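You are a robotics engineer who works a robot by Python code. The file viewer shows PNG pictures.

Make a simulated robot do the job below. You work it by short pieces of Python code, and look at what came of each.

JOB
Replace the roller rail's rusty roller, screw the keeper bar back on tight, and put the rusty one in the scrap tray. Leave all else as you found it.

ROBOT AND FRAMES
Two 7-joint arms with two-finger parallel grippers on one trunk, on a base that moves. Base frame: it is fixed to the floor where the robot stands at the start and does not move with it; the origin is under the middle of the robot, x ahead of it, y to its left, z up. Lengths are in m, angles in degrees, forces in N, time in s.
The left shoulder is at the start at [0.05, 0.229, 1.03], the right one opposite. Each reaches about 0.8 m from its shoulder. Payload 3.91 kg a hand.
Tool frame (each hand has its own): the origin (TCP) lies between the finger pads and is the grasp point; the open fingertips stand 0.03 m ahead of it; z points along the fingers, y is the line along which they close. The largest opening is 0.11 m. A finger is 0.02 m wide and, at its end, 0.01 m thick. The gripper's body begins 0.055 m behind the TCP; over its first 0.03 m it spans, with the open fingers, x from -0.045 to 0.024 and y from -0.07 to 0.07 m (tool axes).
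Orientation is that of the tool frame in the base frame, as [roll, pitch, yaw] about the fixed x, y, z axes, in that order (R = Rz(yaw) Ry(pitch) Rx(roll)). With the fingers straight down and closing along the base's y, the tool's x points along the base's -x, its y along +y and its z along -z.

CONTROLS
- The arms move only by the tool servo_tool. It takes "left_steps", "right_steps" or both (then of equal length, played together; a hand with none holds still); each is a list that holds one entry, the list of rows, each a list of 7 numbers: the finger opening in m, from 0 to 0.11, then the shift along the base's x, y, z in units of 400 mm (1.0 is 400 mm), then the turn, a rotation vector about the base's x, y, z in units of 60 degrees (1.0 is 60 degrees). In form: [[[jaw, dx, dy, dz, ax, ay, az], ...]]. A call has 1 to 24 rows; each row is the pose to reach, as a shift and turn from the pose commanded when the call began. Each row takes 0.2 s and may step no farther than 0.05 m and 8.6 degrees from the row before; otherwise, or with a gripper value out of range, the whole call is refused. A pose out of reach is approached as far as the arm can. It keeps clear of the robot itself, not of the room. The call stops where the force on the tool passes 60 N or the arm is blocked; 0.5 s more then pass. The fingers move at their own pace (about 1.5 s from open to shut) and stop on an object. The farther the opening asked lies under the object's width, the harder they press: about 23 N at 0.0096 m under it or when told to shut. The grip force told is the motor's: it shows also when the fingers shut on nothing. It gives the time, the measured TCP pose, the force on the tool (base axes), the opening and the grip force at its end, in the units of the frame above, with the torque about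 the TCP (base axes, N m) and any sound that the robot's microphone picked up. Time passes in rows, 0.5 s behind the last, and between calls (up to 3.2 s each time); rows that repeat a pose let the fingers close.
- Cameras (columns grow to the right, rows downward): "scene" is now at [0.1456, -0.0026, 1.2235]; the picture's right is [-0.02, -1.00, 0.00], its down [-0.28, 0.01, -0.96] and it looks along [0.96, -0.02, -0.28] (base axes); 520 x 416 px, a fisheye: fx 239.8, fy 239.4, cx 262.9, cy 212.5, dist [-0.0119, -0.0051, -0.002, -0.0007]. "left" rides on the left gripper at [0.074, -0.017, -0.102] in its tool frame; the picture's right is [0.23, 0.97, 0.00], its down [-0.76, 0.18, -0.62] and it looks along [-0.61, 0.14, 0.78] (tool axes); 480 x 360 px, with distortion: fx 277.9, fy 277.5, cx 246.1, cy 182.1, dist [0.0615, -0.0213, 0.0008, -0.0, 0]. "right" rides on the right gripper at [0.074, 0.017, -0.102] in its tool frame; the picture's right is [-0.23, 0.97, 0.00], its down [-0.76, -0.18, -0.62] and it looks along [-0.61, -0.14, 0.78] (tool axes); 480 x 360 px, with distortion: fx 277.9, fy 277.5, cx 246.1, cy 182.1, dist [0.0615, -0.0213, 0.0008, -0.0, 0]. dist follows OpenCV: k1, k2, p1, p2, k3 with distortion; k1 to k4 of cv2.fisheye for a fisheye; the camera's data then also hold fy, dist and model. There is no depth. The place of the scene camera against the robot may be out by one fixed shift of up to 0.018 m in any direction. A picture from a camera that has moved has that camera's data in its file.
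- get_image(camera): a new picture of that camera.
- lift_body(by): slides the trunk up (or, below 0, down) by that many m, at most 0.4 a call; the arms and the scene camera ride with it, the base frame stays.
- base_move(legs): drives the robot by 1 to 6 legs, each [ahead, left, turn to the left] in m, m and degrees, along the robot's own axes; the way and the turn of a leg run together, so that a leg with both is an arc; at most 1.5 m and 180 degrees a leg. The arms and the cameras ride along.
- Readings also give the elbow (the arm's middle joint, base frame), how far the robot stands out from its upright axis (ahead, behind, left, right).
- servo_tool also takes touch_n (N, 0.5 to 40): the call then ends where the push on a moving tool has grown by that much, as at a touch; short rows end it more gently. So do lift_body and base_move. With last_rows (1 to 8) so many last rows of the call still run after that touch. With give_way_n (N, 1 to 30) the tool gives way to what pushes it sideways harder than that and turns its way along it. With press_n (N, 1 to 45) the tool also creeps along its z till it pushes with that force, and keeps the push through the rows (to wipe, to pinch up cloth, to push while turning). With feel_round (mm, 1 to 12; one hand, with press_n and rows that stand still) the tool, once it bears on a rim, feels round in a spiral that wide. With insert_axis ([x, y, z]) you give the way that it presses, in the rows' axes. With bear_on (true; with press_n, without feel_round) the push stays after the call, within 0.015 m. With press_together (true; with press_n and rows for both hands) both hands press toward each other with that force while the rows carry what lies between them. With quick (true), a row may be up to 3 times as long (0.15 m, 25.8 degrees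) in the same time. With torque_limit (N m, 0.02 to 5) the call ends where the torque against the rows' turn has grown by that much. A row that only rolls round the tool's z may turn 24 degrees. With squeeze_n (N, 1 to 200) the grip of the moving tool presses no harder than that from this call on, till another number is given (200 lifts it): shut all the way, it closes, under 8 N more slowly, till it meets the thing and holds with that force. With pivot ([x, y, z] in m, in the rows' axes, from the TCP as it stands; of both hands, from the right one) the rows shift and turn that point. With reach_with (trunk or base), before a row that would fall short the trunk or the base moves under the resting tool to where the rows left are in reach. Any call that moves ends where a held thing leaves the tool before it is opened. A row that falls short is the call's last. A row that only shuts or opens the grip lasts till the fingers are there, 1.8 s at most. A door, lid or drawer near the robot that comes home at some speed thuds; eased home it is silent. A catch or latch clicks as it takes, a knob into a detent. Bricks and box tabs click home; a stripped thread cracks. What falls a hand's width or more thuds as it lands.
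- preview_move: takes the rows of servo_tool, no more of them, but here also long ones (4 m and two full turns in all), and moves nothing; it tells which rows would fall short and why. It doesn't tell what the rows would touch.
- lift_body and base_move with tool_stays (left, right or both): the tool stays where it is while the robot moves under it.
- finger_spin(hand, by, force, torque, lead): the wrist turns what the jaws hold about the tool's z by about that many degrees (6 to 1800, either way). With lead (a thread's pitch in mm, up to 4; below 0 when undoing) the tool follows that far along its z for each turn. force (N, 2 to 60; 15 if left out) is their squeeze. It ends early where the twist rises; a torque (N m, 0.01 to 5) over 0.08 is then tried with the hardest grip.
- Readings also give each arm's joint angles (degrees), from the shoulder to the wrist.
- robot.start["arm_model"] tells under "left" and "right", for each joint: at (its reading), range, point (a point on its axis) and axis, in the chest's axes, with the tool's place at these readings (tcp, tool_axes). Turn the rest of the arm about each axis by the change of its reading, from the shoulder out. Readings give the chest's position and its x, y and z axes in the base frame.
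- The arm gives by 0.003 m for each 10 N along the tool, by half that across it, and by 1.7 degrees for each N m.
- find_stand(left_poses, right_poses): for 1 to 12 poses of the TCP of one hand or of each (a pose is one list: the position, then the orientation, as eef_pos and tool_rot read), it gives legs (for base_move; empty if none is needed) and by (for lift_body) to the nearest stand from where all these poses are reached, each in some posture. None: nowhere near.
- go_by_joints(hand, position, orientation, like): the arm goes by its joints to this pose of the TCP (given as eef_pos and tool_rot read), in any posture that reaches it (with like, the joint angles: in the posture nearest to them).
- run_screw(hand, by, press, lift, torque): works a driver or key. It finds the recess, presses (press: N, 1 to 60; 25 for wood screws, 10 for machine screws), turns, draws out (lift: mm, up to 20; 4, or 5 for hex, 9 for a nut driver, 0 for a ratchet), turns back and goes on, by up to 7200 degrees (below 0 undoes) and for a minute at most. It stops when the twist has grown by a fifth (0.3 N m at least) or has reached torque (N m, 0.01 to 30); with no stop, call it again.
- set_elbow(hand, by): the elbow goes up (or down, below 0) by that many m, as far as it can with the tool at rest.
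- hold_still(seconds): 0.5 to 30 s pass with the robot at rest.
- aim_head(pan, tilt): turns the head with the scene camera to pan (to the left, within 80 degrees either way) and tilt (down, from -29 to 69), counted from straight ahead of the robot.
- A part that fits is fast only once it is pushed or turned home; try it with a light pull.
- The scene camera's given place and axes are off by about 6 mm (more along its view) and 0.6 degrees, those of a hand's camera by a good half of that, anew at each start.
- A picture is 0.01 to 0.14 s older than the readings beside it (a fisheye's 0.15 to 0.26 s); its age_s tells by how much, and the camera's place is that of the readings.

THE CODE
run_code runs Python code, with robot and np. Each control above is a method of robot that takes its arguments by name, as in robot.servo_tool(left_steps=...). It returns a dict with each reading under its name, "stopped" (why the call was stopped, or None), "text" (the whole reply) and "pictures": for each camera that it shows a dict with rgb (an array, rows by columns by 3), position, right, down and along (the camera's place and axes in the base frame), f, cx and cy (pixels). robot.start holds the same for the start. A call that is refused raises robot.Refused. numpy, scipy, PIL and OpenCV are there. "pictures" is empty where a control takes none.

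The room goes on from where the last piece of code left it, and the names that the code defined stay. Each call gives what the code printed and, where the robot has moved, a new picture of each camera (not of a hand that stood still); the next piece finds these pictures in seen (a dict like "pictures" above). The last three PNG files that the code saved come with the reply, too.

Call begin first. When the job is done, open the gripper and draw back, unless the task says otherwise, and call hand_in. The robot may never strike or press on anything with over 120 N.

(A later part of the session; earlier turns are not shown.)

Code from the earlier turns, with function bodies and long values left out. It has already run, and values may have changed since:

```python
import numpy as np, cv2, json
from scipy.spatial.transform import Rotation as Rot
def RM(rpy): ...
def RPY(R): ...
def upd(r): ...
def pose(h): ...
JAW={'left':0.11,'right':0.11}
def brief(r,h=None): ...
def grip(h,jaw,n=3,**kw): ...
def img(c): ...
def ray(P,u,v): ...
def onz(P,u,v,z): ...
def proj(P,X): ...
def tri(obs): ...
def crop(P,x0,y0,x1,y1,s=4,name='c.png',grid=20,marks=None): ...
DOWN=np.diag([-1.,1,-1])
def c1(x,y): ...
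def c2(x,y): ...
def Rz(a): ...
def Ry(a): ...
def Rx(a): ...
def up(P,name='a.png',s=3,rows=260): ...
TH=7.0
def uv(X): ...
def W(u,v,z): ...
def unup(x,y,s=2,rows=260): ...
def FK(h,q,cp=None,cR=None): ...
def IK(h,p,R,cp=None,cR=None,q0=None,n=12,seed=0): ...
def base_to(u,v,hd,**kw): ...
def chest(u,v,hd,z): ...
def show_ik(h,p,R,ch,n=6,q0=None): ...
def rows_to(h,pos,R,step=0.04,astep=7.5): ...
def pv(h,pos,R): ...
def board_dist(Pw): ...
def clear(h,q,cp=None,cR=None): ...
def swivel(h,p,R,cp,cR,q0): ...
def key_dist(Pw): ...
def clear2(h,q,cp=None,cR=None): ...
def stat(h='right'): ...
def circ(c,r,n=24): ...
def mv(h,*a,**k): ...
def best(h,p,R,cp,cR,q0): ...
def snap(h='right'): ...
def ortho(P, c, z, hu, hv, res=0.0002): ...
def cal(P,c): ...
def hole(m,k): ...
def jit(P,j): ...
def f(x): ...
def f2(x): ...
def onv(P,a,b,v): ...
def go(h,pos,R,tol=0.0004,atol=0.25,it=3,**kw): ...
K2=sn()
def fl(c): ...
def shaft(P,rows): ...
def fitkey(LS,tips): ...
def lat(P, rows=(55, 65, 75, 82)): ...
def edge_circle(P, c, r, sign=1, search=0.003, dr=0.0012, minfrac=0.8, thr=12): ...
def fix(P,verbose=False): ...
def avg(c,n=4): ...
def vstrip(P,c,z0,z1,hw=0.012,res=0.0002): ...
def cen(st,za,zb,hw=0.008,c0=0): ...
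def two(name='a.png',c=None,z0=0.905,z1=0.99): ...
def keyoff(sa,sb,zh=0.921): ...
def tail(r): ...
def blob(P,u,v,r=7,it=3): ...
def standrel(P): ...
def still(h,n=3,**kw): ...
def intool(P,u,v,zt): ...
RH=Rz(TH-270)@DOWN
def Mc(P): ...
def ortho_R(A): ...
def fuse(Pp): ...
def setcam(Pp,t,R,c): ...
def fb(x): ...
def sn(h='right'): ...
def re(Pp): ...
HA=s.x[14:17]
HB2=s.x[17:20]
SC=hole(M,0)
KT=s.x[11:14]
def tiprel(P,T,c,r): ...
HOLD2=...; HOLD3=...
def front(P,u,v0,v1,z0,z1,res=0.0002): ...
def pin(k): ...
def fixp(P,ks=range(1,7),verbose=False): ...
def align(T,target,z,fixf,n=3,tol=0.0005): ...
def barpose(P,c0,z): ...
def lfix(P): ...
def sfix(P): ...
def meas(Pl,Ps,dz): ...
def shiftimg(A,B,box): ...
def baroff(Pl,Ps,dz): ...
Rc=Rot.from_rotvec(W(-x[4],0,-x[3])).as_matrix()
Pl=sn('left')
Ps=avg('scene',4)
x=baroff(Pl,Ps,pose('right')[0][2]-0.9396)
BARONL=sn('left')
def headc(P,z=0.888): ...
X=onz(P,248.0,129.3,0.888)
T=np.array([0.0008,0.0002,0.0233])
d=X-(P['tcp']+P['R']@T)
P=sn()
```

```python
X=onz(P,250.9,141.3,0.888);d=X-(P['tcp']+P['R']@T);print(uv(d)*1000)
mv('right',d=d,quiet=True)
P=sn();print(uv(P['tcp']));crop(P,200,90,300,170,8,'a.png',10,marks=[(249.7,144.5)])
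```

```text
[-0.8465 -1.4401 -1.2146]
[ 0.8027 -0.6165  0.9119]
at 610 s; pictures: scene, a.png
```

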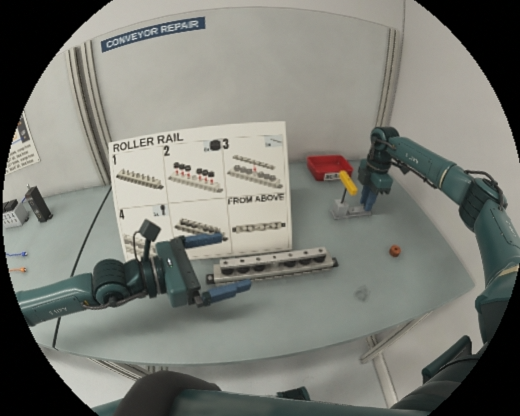

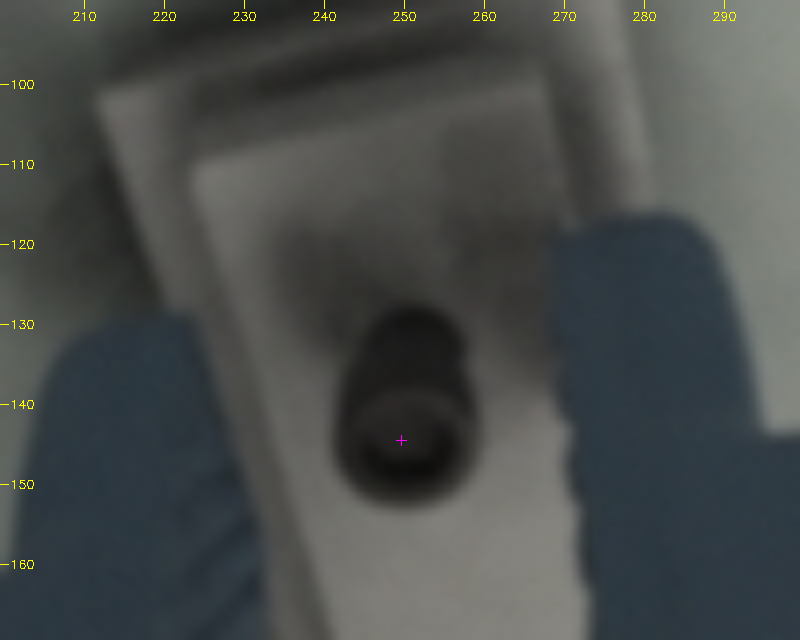

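```python
grip('right',0.0,n=3)
r=mv('right',d=[0,0,0.02],step=0.003,touch_n=6)
SCR2=sn();crop(SCR2,200,90,300,170,8,'a.png',10,marks=[(249.7,144),(249.6,126.8)])
mv('right',W(0.80,-0.63,1.05),RH,quiet=True,step=0.025)
mv('right',W(0.70,-0.60,1.06),Rz(TH-190)@DOWN,quiet=True,step=0.03,astep=8.4)
RV=Rz(TH-74)@DOWN
mv('right',W(0.63,-0.40,1.03),RV,quiet=True,step=0.03,astep=8.4)
mv('right',[SC[0],SC[1],0.978],RV,quiet=True,step=0.02);stat()
sa,sb=two('b.png',z1=0.97)
P=sn();crop(P,200,70,300,170,8,'c.png',10,marks=[(249.7,144),(249.6,126.8)])
```

```text
right pos [0.8711, -0.5132, 0.9121] rot [-179.8, 0.1, -83.0] F [0.4, -0.3, 0.5] T [0.02, -0.02, 0.01] gap 0.0091 gf 23.0
   right joints allow a turn about the tool's z of: [70.0, -270.0]
right pos [0.872, -0.5134, 0.9306] rot [-179.8, 0.1, -83.0] F [0.0, -0.2, -0.3] T [-0.01, 0.02, 0.0] gap 0.0091 gf 23.0
   right joints allow a turn about the tool's z of: [70.0, -270.0]
  tcp [ 0.6365 -0.3125  0.9776] q [80.6, 40.0, -79.7, 110.2, -95.3, 96.1, -29.1] elb [ 0.551 -0.601  1.137] clear [0.19  0.225] chest z 1.1739
at 624 s; pictures: scene, right, a.png, b.png, c.png
```

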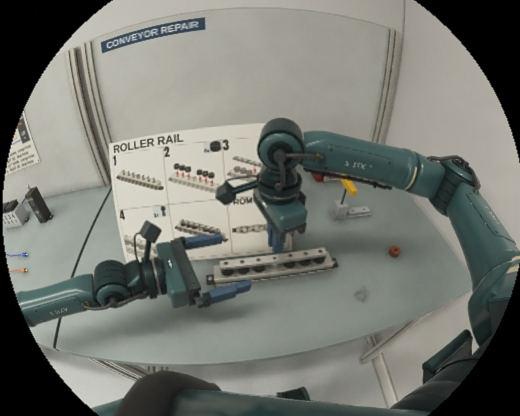

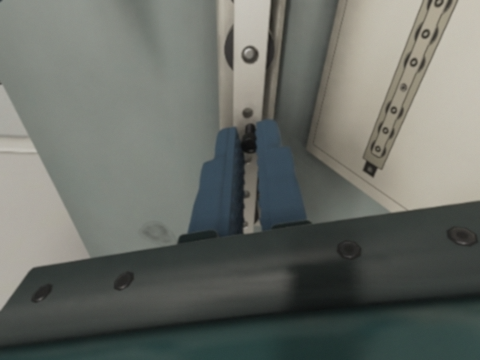

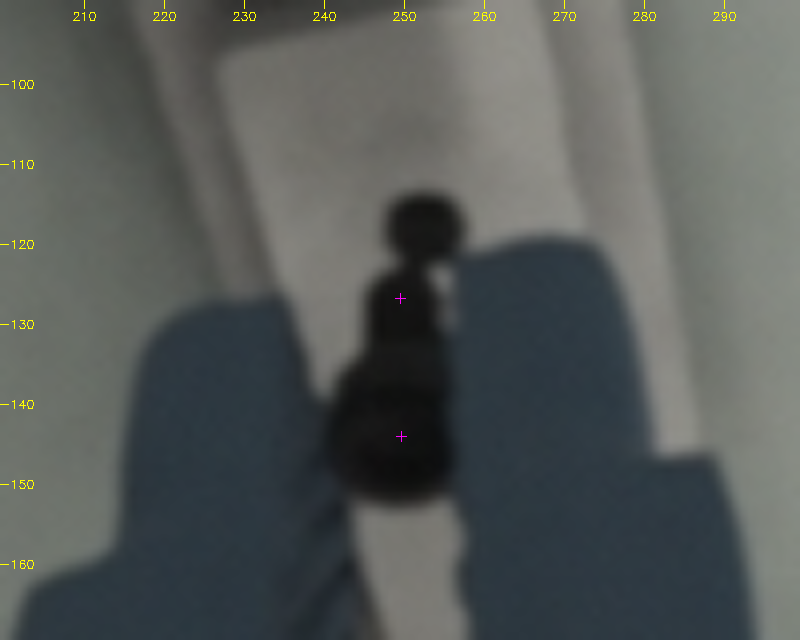

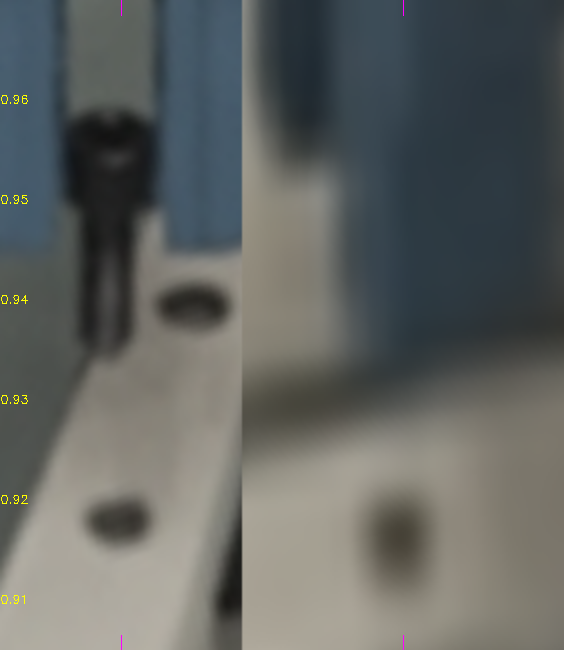

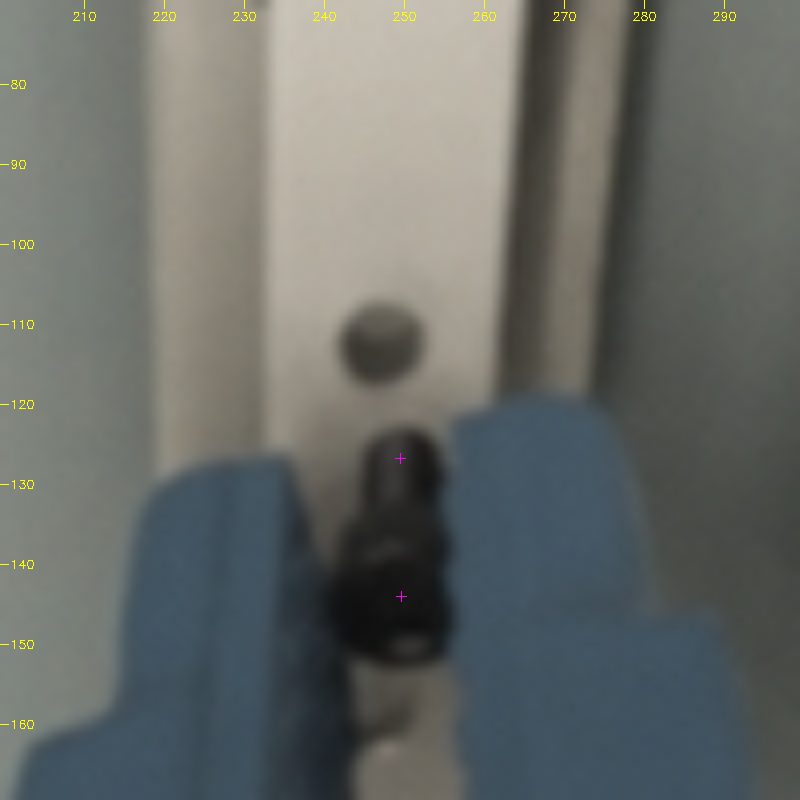

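```python
STIP=intool(P,249.7,127.4,0.044)
e,X=tiprel(P,STIP,SC,0.0033);print(uv(e)*1000,X[1:])
mv('right',d=-e+[0,0,0.012],quiet=True,step=0.004)
P=sn();e,X=tiprel(P,STIP,SC,0.0033);print(uv(e)*1000,X[1:])
sa,sb=two('b.png',z1=0.97);print('left view: hole',cen(sa,0.9168,0.9188,0.006),'shank',cen(sa,0.932,0.938,0.0045))
crop(P,200,70,300,170,8,'c.png',10,marks=proj(P,[X[0]]))
```

```text
[ 1.5183 -0.6435 18.5289] (np.float64(0.0033051349067384226), np.float64(0.09368516524395427), np.float64(1.0))
[ 0.0947  0.1838 11.3228] (np.float64(0.00336323003227027), np.float64(0.11915876966046116), np.float64(0.8333333333333334))
left view: hole (np.float64(-0.2109229691876443), np.float64(6.038630252100856)) shank (np.float64(-0.5561674076344942), np.float64(5.421425724359972))
at 625 s; pictures: scene, right, b.png, c.png
```

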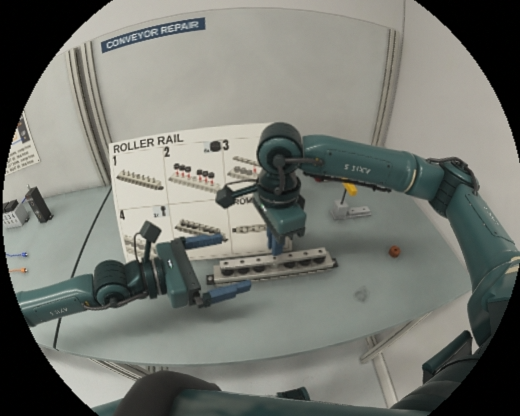

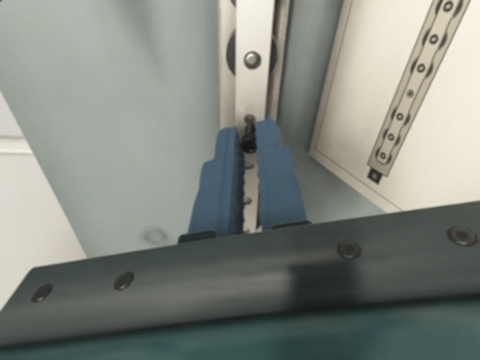

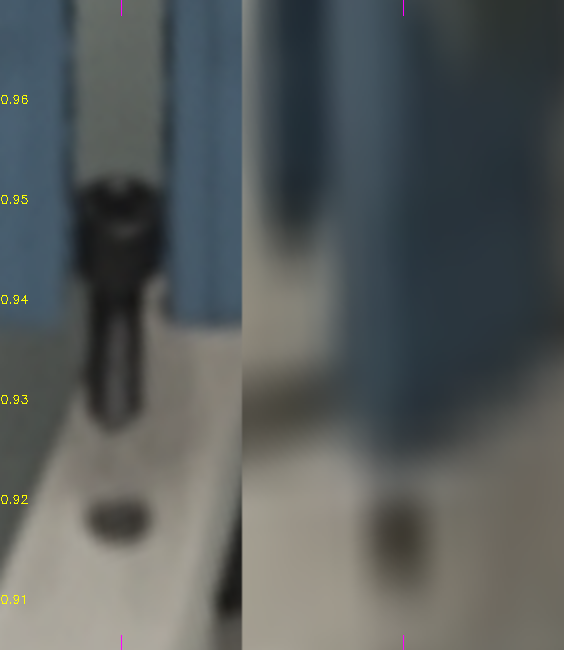

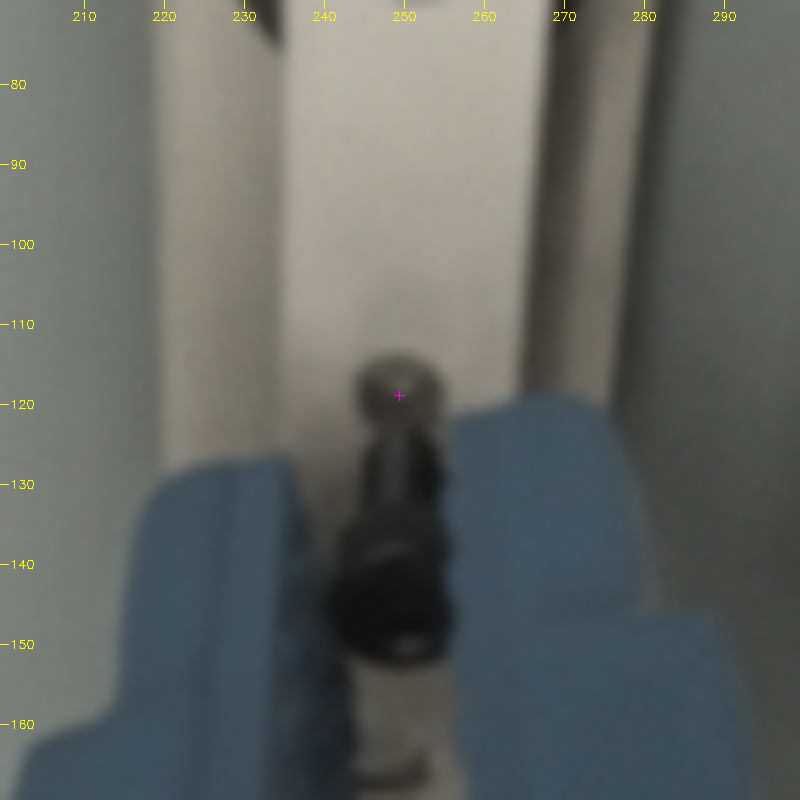

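```python
r=mv('right',d=[0,0,-0.024],step=0.001,touch_n=3)
P=sn();print(uv(P['tcp']));sa,sb=two('b.png',z1=0.97);crop(P,200,90,300,170,8,'c.png',10,marks=[(249.7,144.5)])
```

```text
right pos [0.6683, -0.232, 0.9514] rot [-179.9, -0.3, 113.1] F [0.1, -0.3, 0.9] T [-0.04, 0.03, 0.03] gap 0.0085 gf 22.7
STOPPED stopped in row 23 (right hand): the force on the tool changed by as much as was asked; the commanded pose now lies on the row's line, as far along as the tool got
   right joints allow a turn about the tool's z of: [200.0, -140.0] | stopped in row 23 (right hand): the force on the tool changed by as much as was asked; the commanded pose now lies on the row's line, as far along as the tool got
[ 0.6356 -0.3123  0.9518]
at 631 s; pictures: scene, right, b.png, c.png
```

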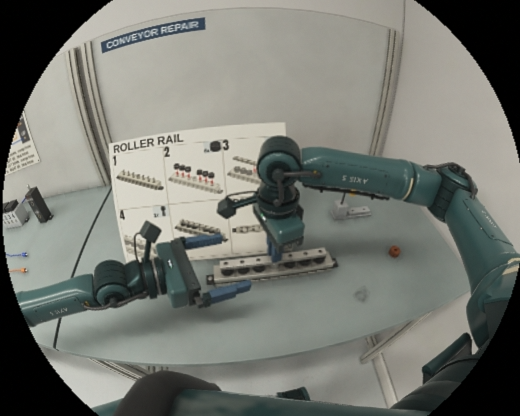

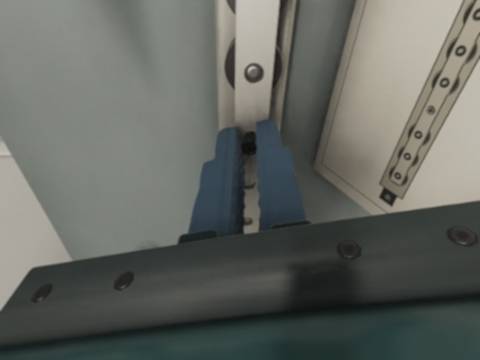

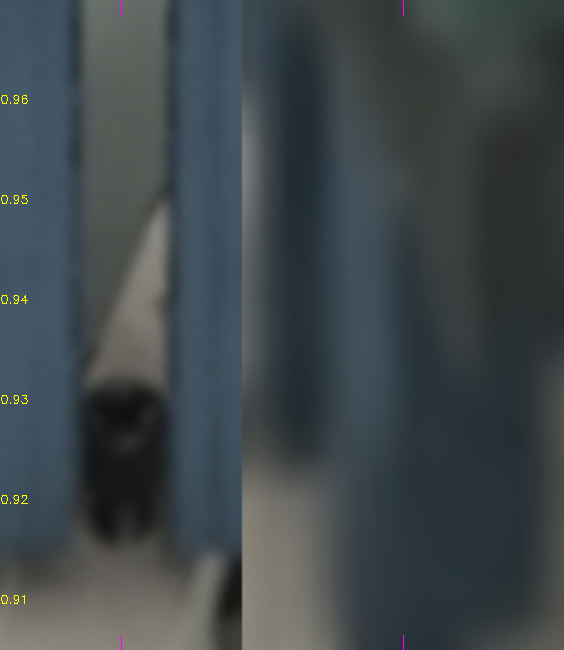

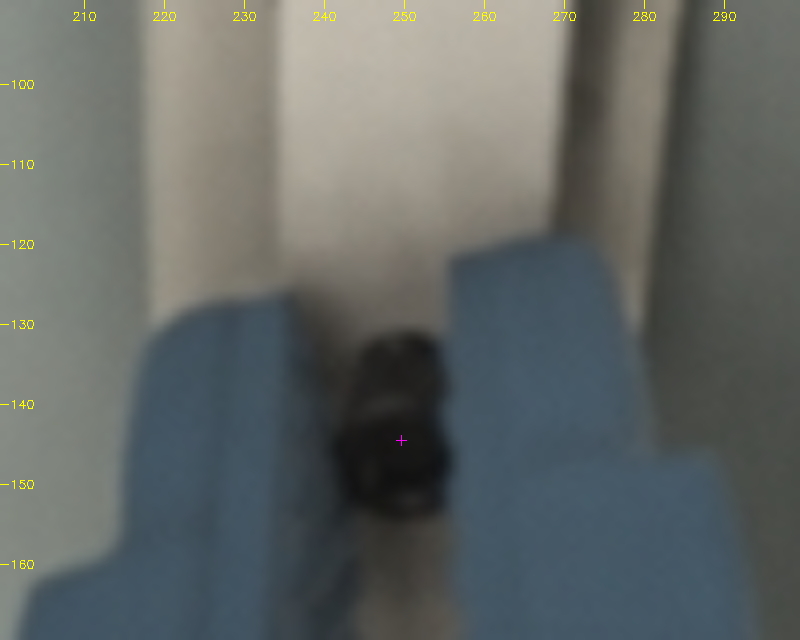

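```python
r=upd(robot.finger_spin(hand='right',by=900,force=15,lead=1.0));tail(r)
JAW['right']=r['right_finger_gap']
P=sn();print(uv(P['tcp']));sa,sb=two('b.png',z1=0.97);crop(P,200,90,300,170,8,'c.png',10,marks=[(249.7,144.5)])
```

```text
['clock: 675.2', 'right_eef_pos: [0.6679, -0.2332, 0.9482]', 'right_tool_rot: [-179.4, -0.1, -68.5]', 'right_force: [0.1, 0.5, -0.6]', 'right_mean force: [-0.46, 0.1, 0.34]', 'right_torque: [0.0, -0.01, -0.02]', 'right_finger_gap: 0.016', 'right_grasp_force: 0.0', 'right_joint angles: [60.5, 35.5, -60.9, 110.6, -109.9, 107.5, 148.9]', 'fingers rolled: 900.0', 'strokes: 6']
[ 0.6351 -0.3141  0.9482]
at 676 s; pictures: scene, right, b.png, c.png
```

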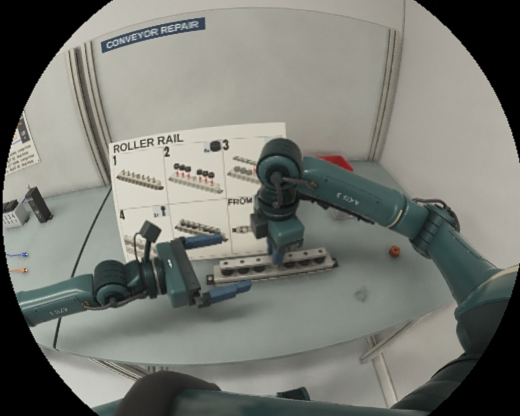

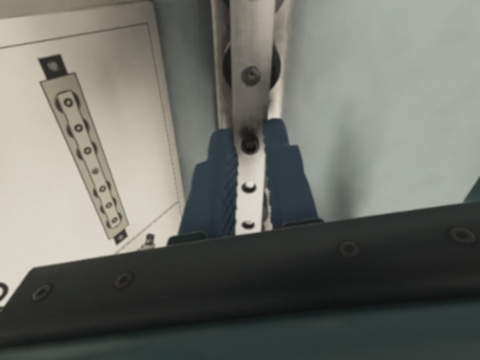

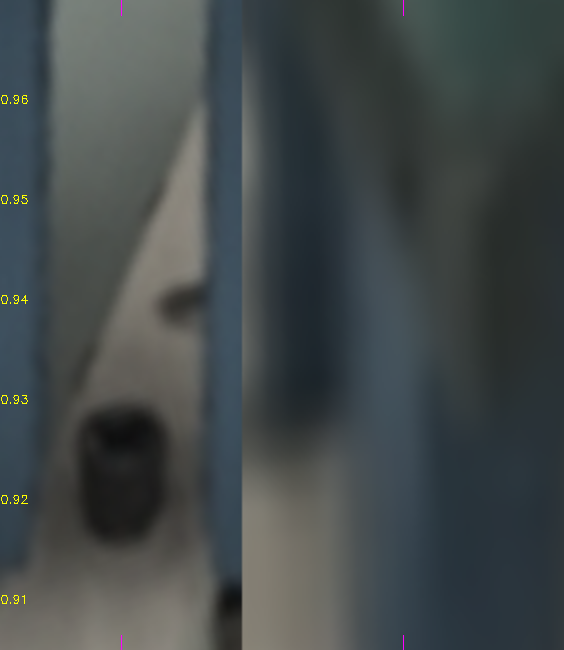

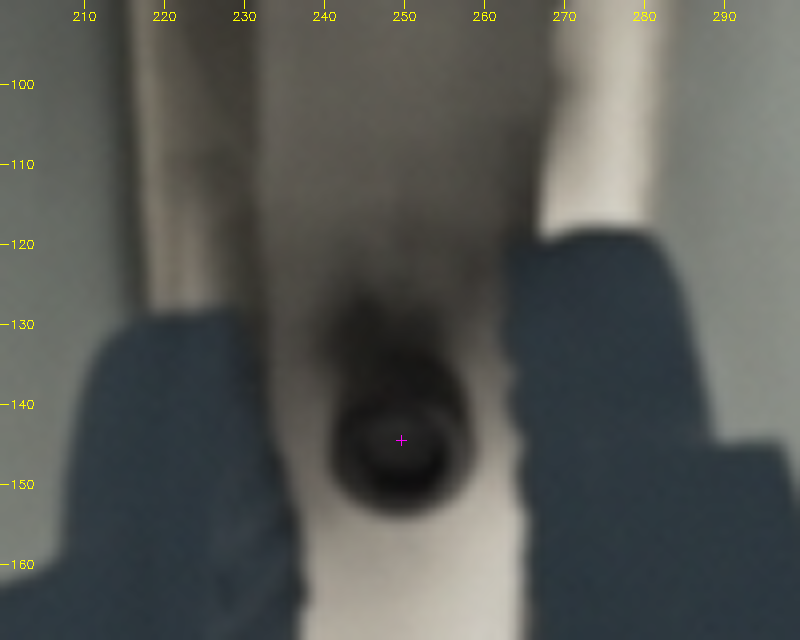

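```python
mv('right',d=[0,0,0.002],quiet=True)
r=upd(robot.finger_spin(hand='right',by=1080,force=15,lead=1.0));tail(r)
JAW['right']=r['right_finger_gap']
mv('right',d=[0,0,0.03],quiet=True,jaw=0.022,step=0.008)
sa,sb=two('b.png',z1=0.97)
```

```text
['clock: 736.5', 'right_eef_pos: [0.6684, -0.2318, 0.9473]', 'right_tool_rot: [-179.1, -0.7, -69.0]', 'right_force: [0.1, -0.3, -0.4]', 'right_mean force: [0.2, -0.1, -0.02]', 'right_torque: [-0.01, -0.04, 0.03]', 'right_finger_gap: 0.0169', 'right_grasp_force: 0.1', 'right_joint angles: [58.9, 34.6, -59.2, 110.9, -111.8, 109.1, 149.2]', 'fingers rolled: 1080.0', 'strokes: 7']
at 738 s; pictures: scene, right, b.png
```

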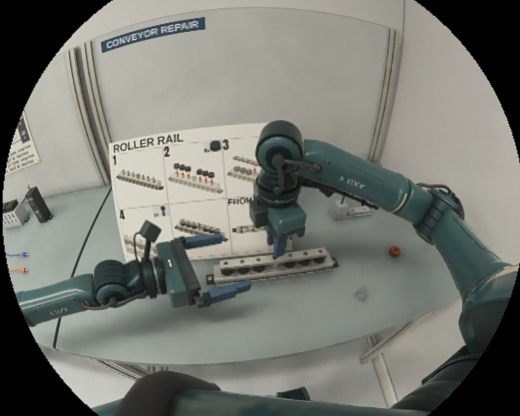

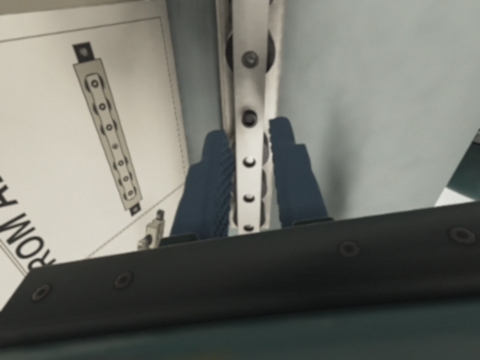

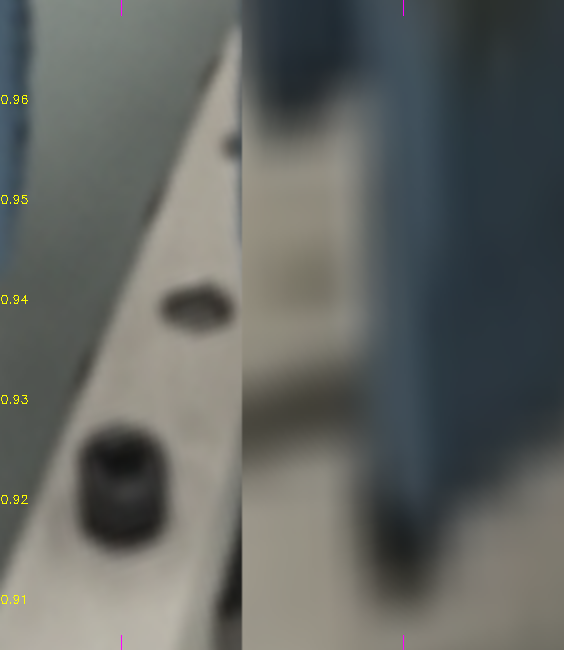

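```python
mv('right',W(0.62,-0.36,1.06),Rz(TH-200)@DOWN,quiet=True,step=0.03,astep=8.4,jaw=0.05)
mv('right',W(0.68,-0.47,1.07),Rz(TH-95)@DOWN,quiet=True,step=0.03,astep=8.4);stat()
KK=[]
for yaw,tilt,u,v,z in [(-90,0,0.785,-0.515,1.045),(-90,15,0.785,-0.51,1.04),(0,0,0.785,-0.53,1.05)]:
    mv('right',W(u,v,z),Rz(TH+yaw)@Ry(-tilt)@DOWN,quiet=True,step=0.03,jaw=0.09);stat()
    KK.append(sn())
for i,n in enumerate('abc'): crop(KK[i],170,10,350,200,5,n+'.png',10)
```

```text
tcp [ 0.6778 -0.4692  1.0672] q [83.2, 59.0, -66.0, 104.1, -88.8, 108.5, -32.5] elb [ 0.488 -0.683  1.158] clear [0.229 0.264] chest z 1.1742
  tcp [ 0.7852 -0.5172  1.0467] q [84.6, 49.6, -69.0, 73.8, -98.6, 105.0, -60.0] elb [ 0.522 -0.646  1.164] clear [0.189 0.225] chest z 1.1742
  tcp [ 0.787  -0.5092  1.0412] q [87.0, 44.5, -75.5, 74.8, -108.1, 110.2, -56.2] elb [ 0.539 -0.624  1.166] clear [0.141 0.214] chest z 1.1742
  tcp [ 0.7849 -0.5291  1.0484] q [87.4, 51.4, -73.4, 73.4, -96.0, 103.2, -151.5] elb [ 0.517 -0.652  1.167] clear [0.2   0.231] chest z 1.1742
at 750 s; pictures: scene, right, a.png, b.png, c.png
```

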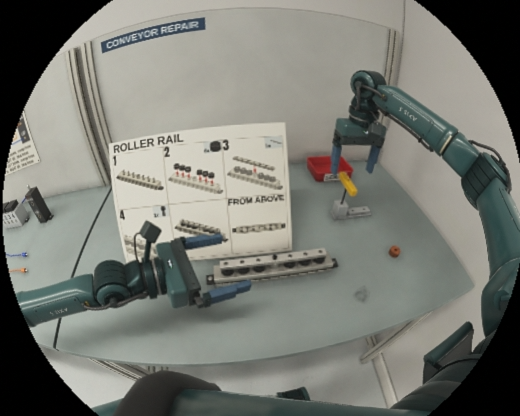

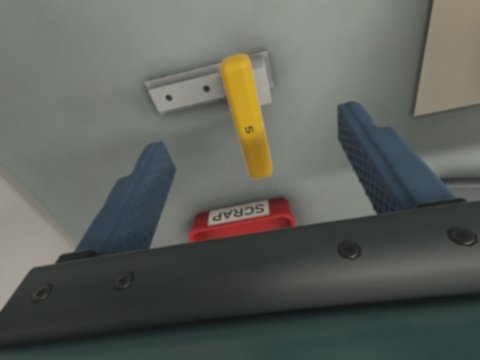

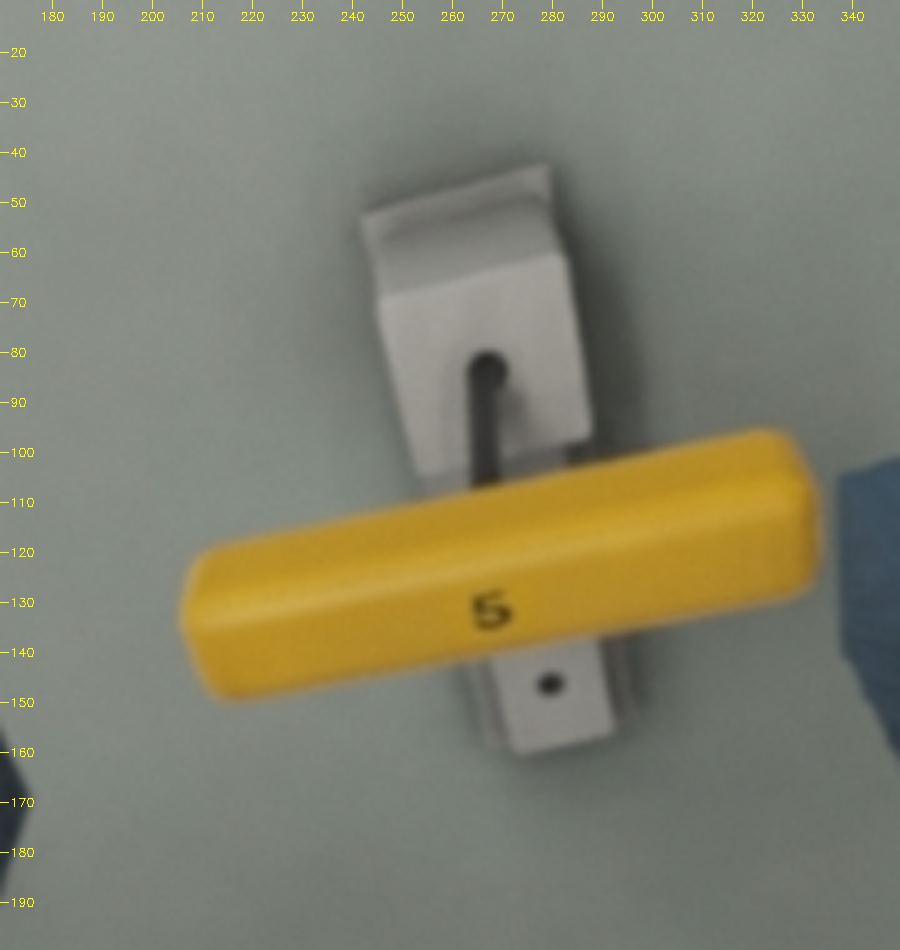

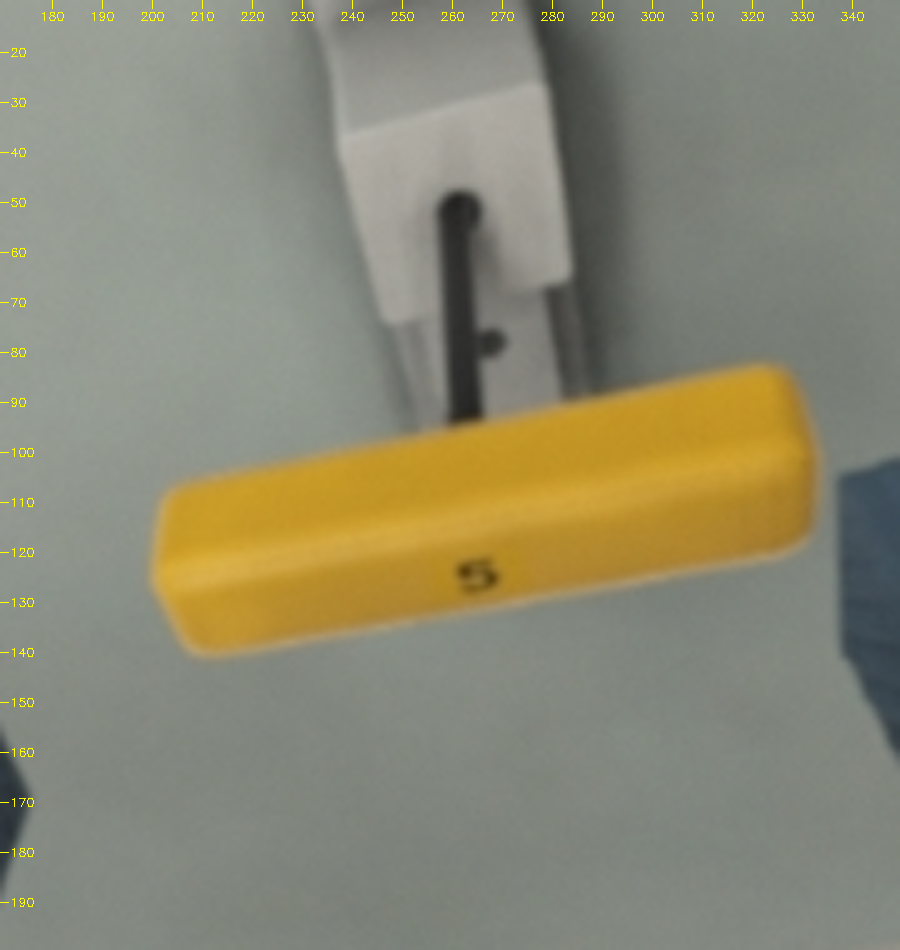

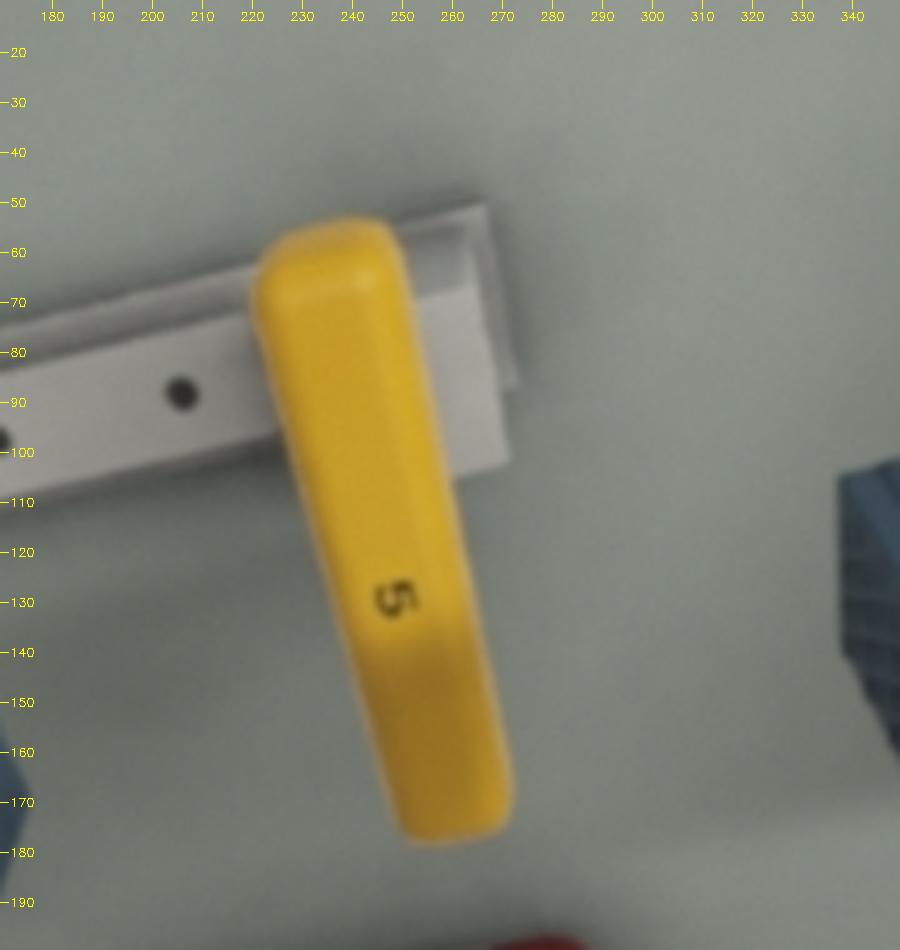

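```python
KT2,e=tri([(KK[0],268.0,131.8),(KK[1],265.0,124.6),(KK[2],248.8,129.3)]);print('5',uv(KT2),e,'before',uv(KT))
for P,pts in [(KK[0],[(266.0,88),(266.5,105),(268,131.8)]),(KK[1],[(260.6,57),(262.5,92),(265,124.6)])]:
    o=np.array([onv(P,*q,uv(KT2)[1]) for q in pts]);print(o,np.degrees(np.arctan2(o[-1,0]-o[0,0],o[-1,2]-o[0,2])))
RK2=Rz(TH+0.8)@Ry(-2.0)@DOWN
PK2=KT2+0.007*RK2[:,2]
mv('right',PK2-0.04*RK2[:,2],RK2,quiet=True,jaw=0.045,step=0.015)
mv('right',PK2,RK2,step=0.008,touch_n=4)
P=sn();print(uv(P['tcp']));crop(P,180,50,320,230,5,'a.png',10,marks=[(249.7,181.3)])
print('5 in tool at first grasp',intool(re(K2),249.7,181.3,-0.007)*1000)
```

```text
5 [ 0.7957 -0.532   0.9854] [0.13, 0.23, 0.3] before [ 0.7964 -0.5303  0.9863]
[[ 0.7991 -0.532   0.9094]
 [ 0.7974 -0.532   0.9441]
 [ 0.7957 -0.532   0.9857]] -2.5285744934842467
[[ 0.7995 -0.532   0.9084]
 [ 0.7972 -0.532   0.9525]
 [ 0.7959 -0.532   0.9856]] -2.6617287601081285
right pos [0.854, -0.432, 0.9789] rot [179.8, 2.2, -171.9] F [1.0, 0.4, 0.2] T [0.01, -0.01, -0.05] gap 0.0453 gf 0.0
   right joints allow a turn about the tool's z of: [320.0, -10.0]
[ 0.7953 -0.5338  0.9792]
5 in tool at first grasp [ 1.1142 -0.0422 -7.    ]
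at 753 s; pictures: scene, right, a.png
```

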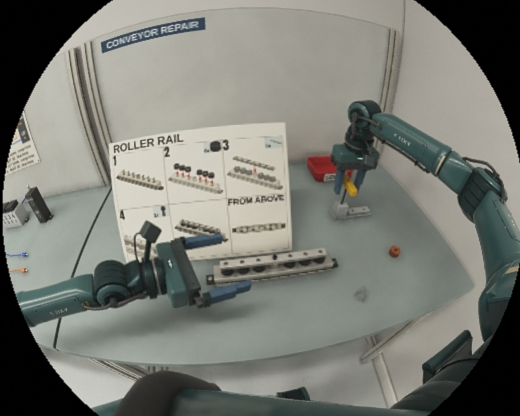

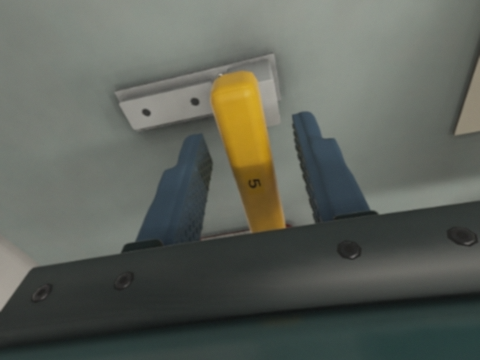

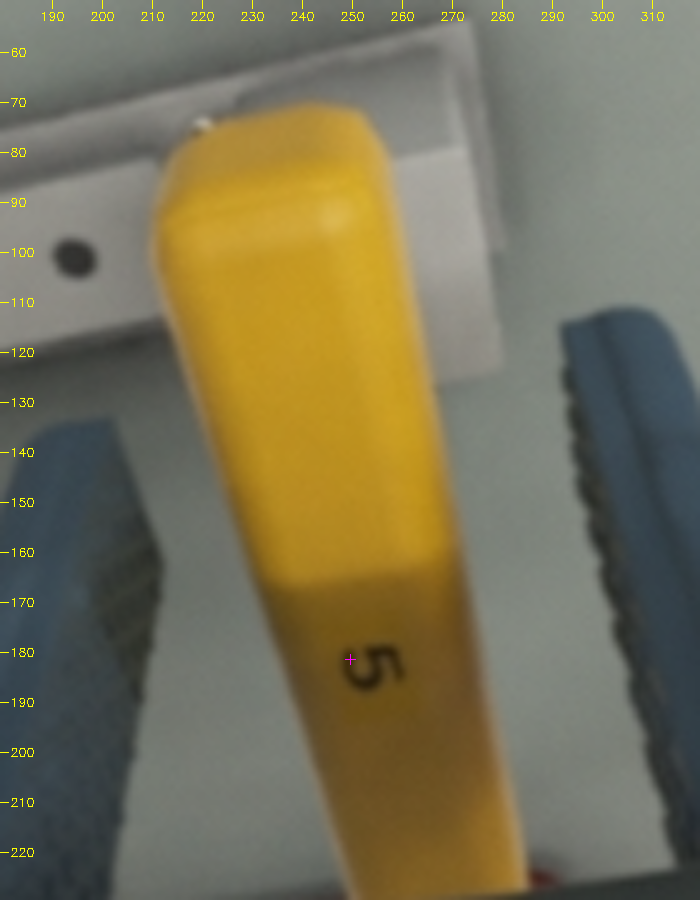

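```python
RK2=Rz(TH+0.8)@Ry(-2.5)@DOWN
mv('right',d=W(0,0.0025,0),R=RK2,quiet=True)
grip('right',0.0,n=3,squeeze_n=200)
K4=sn();crop(K4,180,50,320,230,4,'b.png',10,marks=[(249.7,181.3)])
r=mv('right',d=-0.056*RK2[:,2],step=0.008,touch_n=8)
K5=sn()
mv('right',d=[0,0,0.04],quiet=True,step=0.015)
RS_=Rz(TH-35)@DOWN
mv('right',W(0.68,-0.40,1.08),RS_,quiet=True,step=0.03)
mv('right',[SC[0],SC[1],1.048],RS_,quiet=True,step=0.015);stat()
sa,sb=two();d=keyoff(sa,sb)
```

```text
right pos [0.854, -0.4285, 0.9799] rot [-179.8, 2.7, -172.2] F [0.6, -0.4, 0.4] T [-0.03, -0.02, 0.0] gap 0.0175 gf 23.0
   right joints allow a turn about the tool's z of: [320.0, -20.0]
right pos [0.8525, -0.4293, 1.0348] rot [-179.8, 2.4, -171.9] F [0.4, 0.9, -0.3] T [0.0, 0.02, -0.04] gap 0.0175 gf 23.2
   right joints allow a turn about the tool's z of: [320.0, -20.0]
  tcp [ 0.638  -0.3134  1.0471] q [84.6, 38.0, -71.7, 108.7, -89.2, 105.5, -66.8] elb [ 0.558 -0.593  1.155] clear [0.228 0.248] chest z 1.1742
  head 0.30 shaft [-1.87 -1.96 -1.88 -1.93] slope deg -0.1
  head 0.16 shaft [-1.49 -1.59 -1.56 -1.36] slope deg 0.2
  tip offset uv mm [1.84 1.46 0.  ]
at 764 s; pictures: scene, right, b.png, a.png
```

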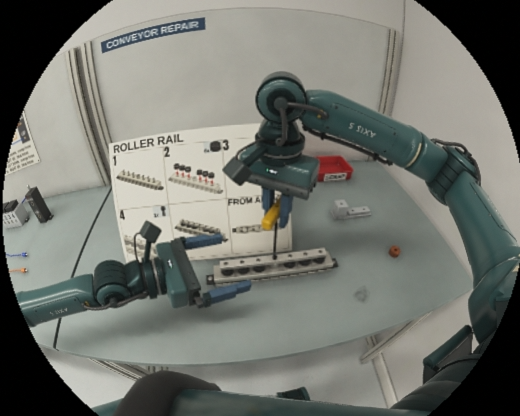

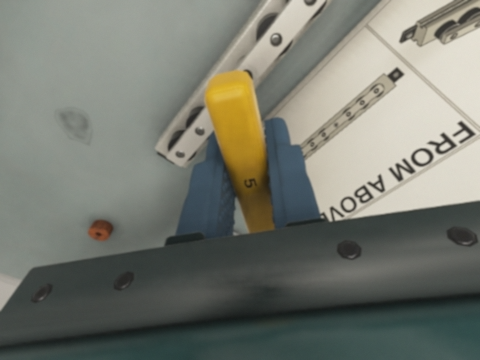

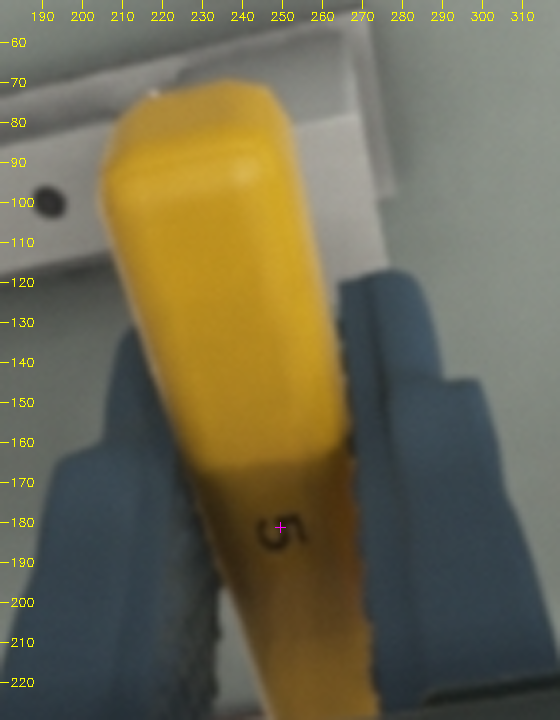

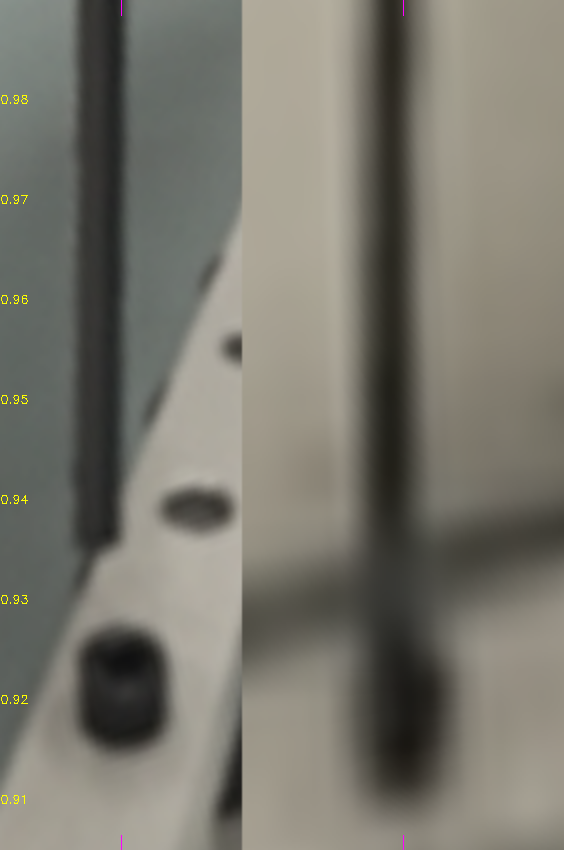

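```python
mv('right',d=-d+[0,0,-0.006],quiet=True)
for i in range(3):
    sa,sb=two();d=keyoff(sa,sb)
    if np.linalg.norm(d)<0.0007: break
    mv('right',d=-d*0.8,quiet=True)
print(uv(pose('right')[0]))
r=upd(robot.run_screw(hand='right',by=720,press=10,lift=5));tail(r)
sa,sb=two()
```

```text
head 0.36 shaft [ 0.06 -0.03 -0.01 -0.01] slope deg -0.1
  head 0.19 shaft [0.49 0.49 0.39 0.29] slope deg -0.4
  tip offset uv mm [ 0.47 -0.56  0.  ]
  head 0.33 shaft [0.98 0.82 0.89 0.87] slope deg -0.2
  head 0.22 shaft [0.44 0.47 0.39 0.29] slope deg -0.3
  tip offset uv mm [-0.61 -0.24  0.  ]
[ 0.6353 -0.314   1.0412]
['clock: 790.2', 'right_eef_pos: [0.6677, -0.2335, 1.0311]', 'right_tool_rot: [-179.5, 0.0, -4.4]', 'right_force: [0.2, 0.9, 0.2]', 'right_torque: [0.0, 0.0, 0.01]', 'right_finger_gap: 0.0175', 'right_grasp_force: 22.8', 'right_joint angles: [80.7, 38.3, -69.8, 110.2, -92.1, 105.5, 89.5]', 'turned: 136.0', 'stopped: the twist has grown']
at 791 s; pictures: scene, right, a.png
```

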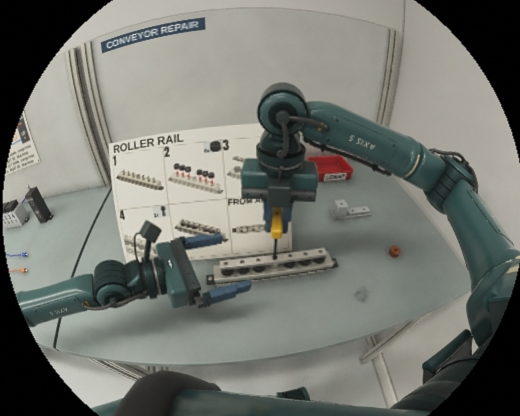

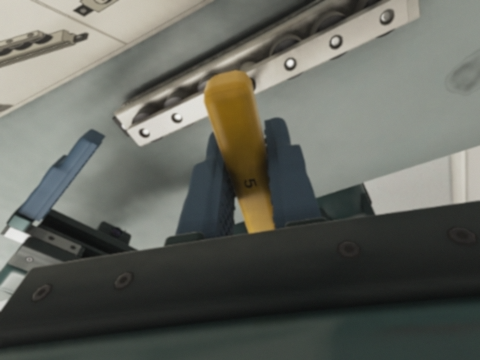

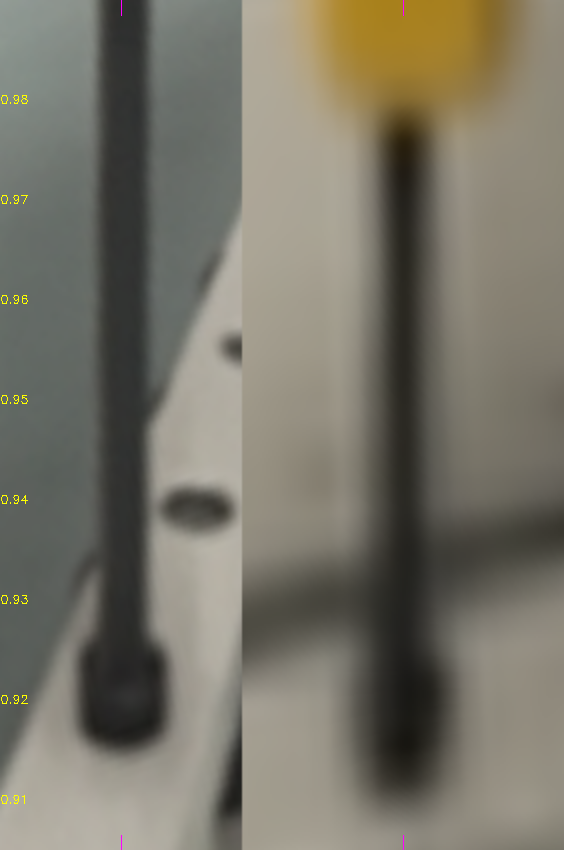

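```python
def roll(a,n=1,hold=2,**kw):
    rows=[[0.0,0,0,0,0,0,float(-a*(i+1)/n/60)] for i in range(n)];rows+=[rows[-1]]*hold
    r=upd(robot.servo_tool(right_steps=[rows],**kw))
    print('yaw',r['right_tool_rot'],'T',r['right_torque'],'F',r['right_force'],'gap',r['right_finger_gap'],'gf',r['right_grasp_force'],'z',r['right_eef_pos'][2],r['stopped'],[l for l in r['text'].split('\n') if 'sound' in l or 'hear' in l or 'crack' in l]);return r
mv('right',d=[0,0,-0.0015],quiet=True)
for i in range(7):
    r=roll(3)
    if abs(r['right_torque'][2])>0.8 or r['right_finger_gap']>0.0195: break
```

```text
yaw [-179.7, 0.0, -6.9] T [-0.17, 0.12, 0.37] F [-1.6, -0.7, 3.3] gap 0.0175 gf 22.5 z 1.0311 None []
yaw [-179.7, -0.4, -10.1] T [-0.11, 0.04, 0.34] F [-0.3, 0.8, 4.8] gap 0.0174 gf 23.0 z 1.0311 None []
yaw [-179.6, -0.2, -12.8] T [-0.07, -0.02, 0.37] F [-0.6, -0.1, 5.6] gap 0.0174 gf 22.9 z 1.031 None []
yaw [-179.8, -0.1, -15.6] T [-0.1, 0.06, 0.42] F [0.9, -0.2, 4.5] gap 0.0174 gf 22.8 z 1.031 None []
yaw [-179.6, -0.2, -18.6] T [-0.08, 0.1, 0.43] F [-1.7, 0.1, 5.8] gap 0.0174 gf 23.0 z 1.0317 None []
yaw [-179.6, -0.3, -21.7] T [-0.17, 0.14, 0.46] F [-0.4, -0.2, 5.8] gap 0.0174 gf 23.2 z 1.0317 None []
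yaw [-179.7, -0.2, -24.3] T [-0.02, 0.02, 0.46] F [-2.0, -0.7, 4.2] gap 0.0174 gf 23.0 z 1.0317 None []
at 796 s; pictures: scene, right
```

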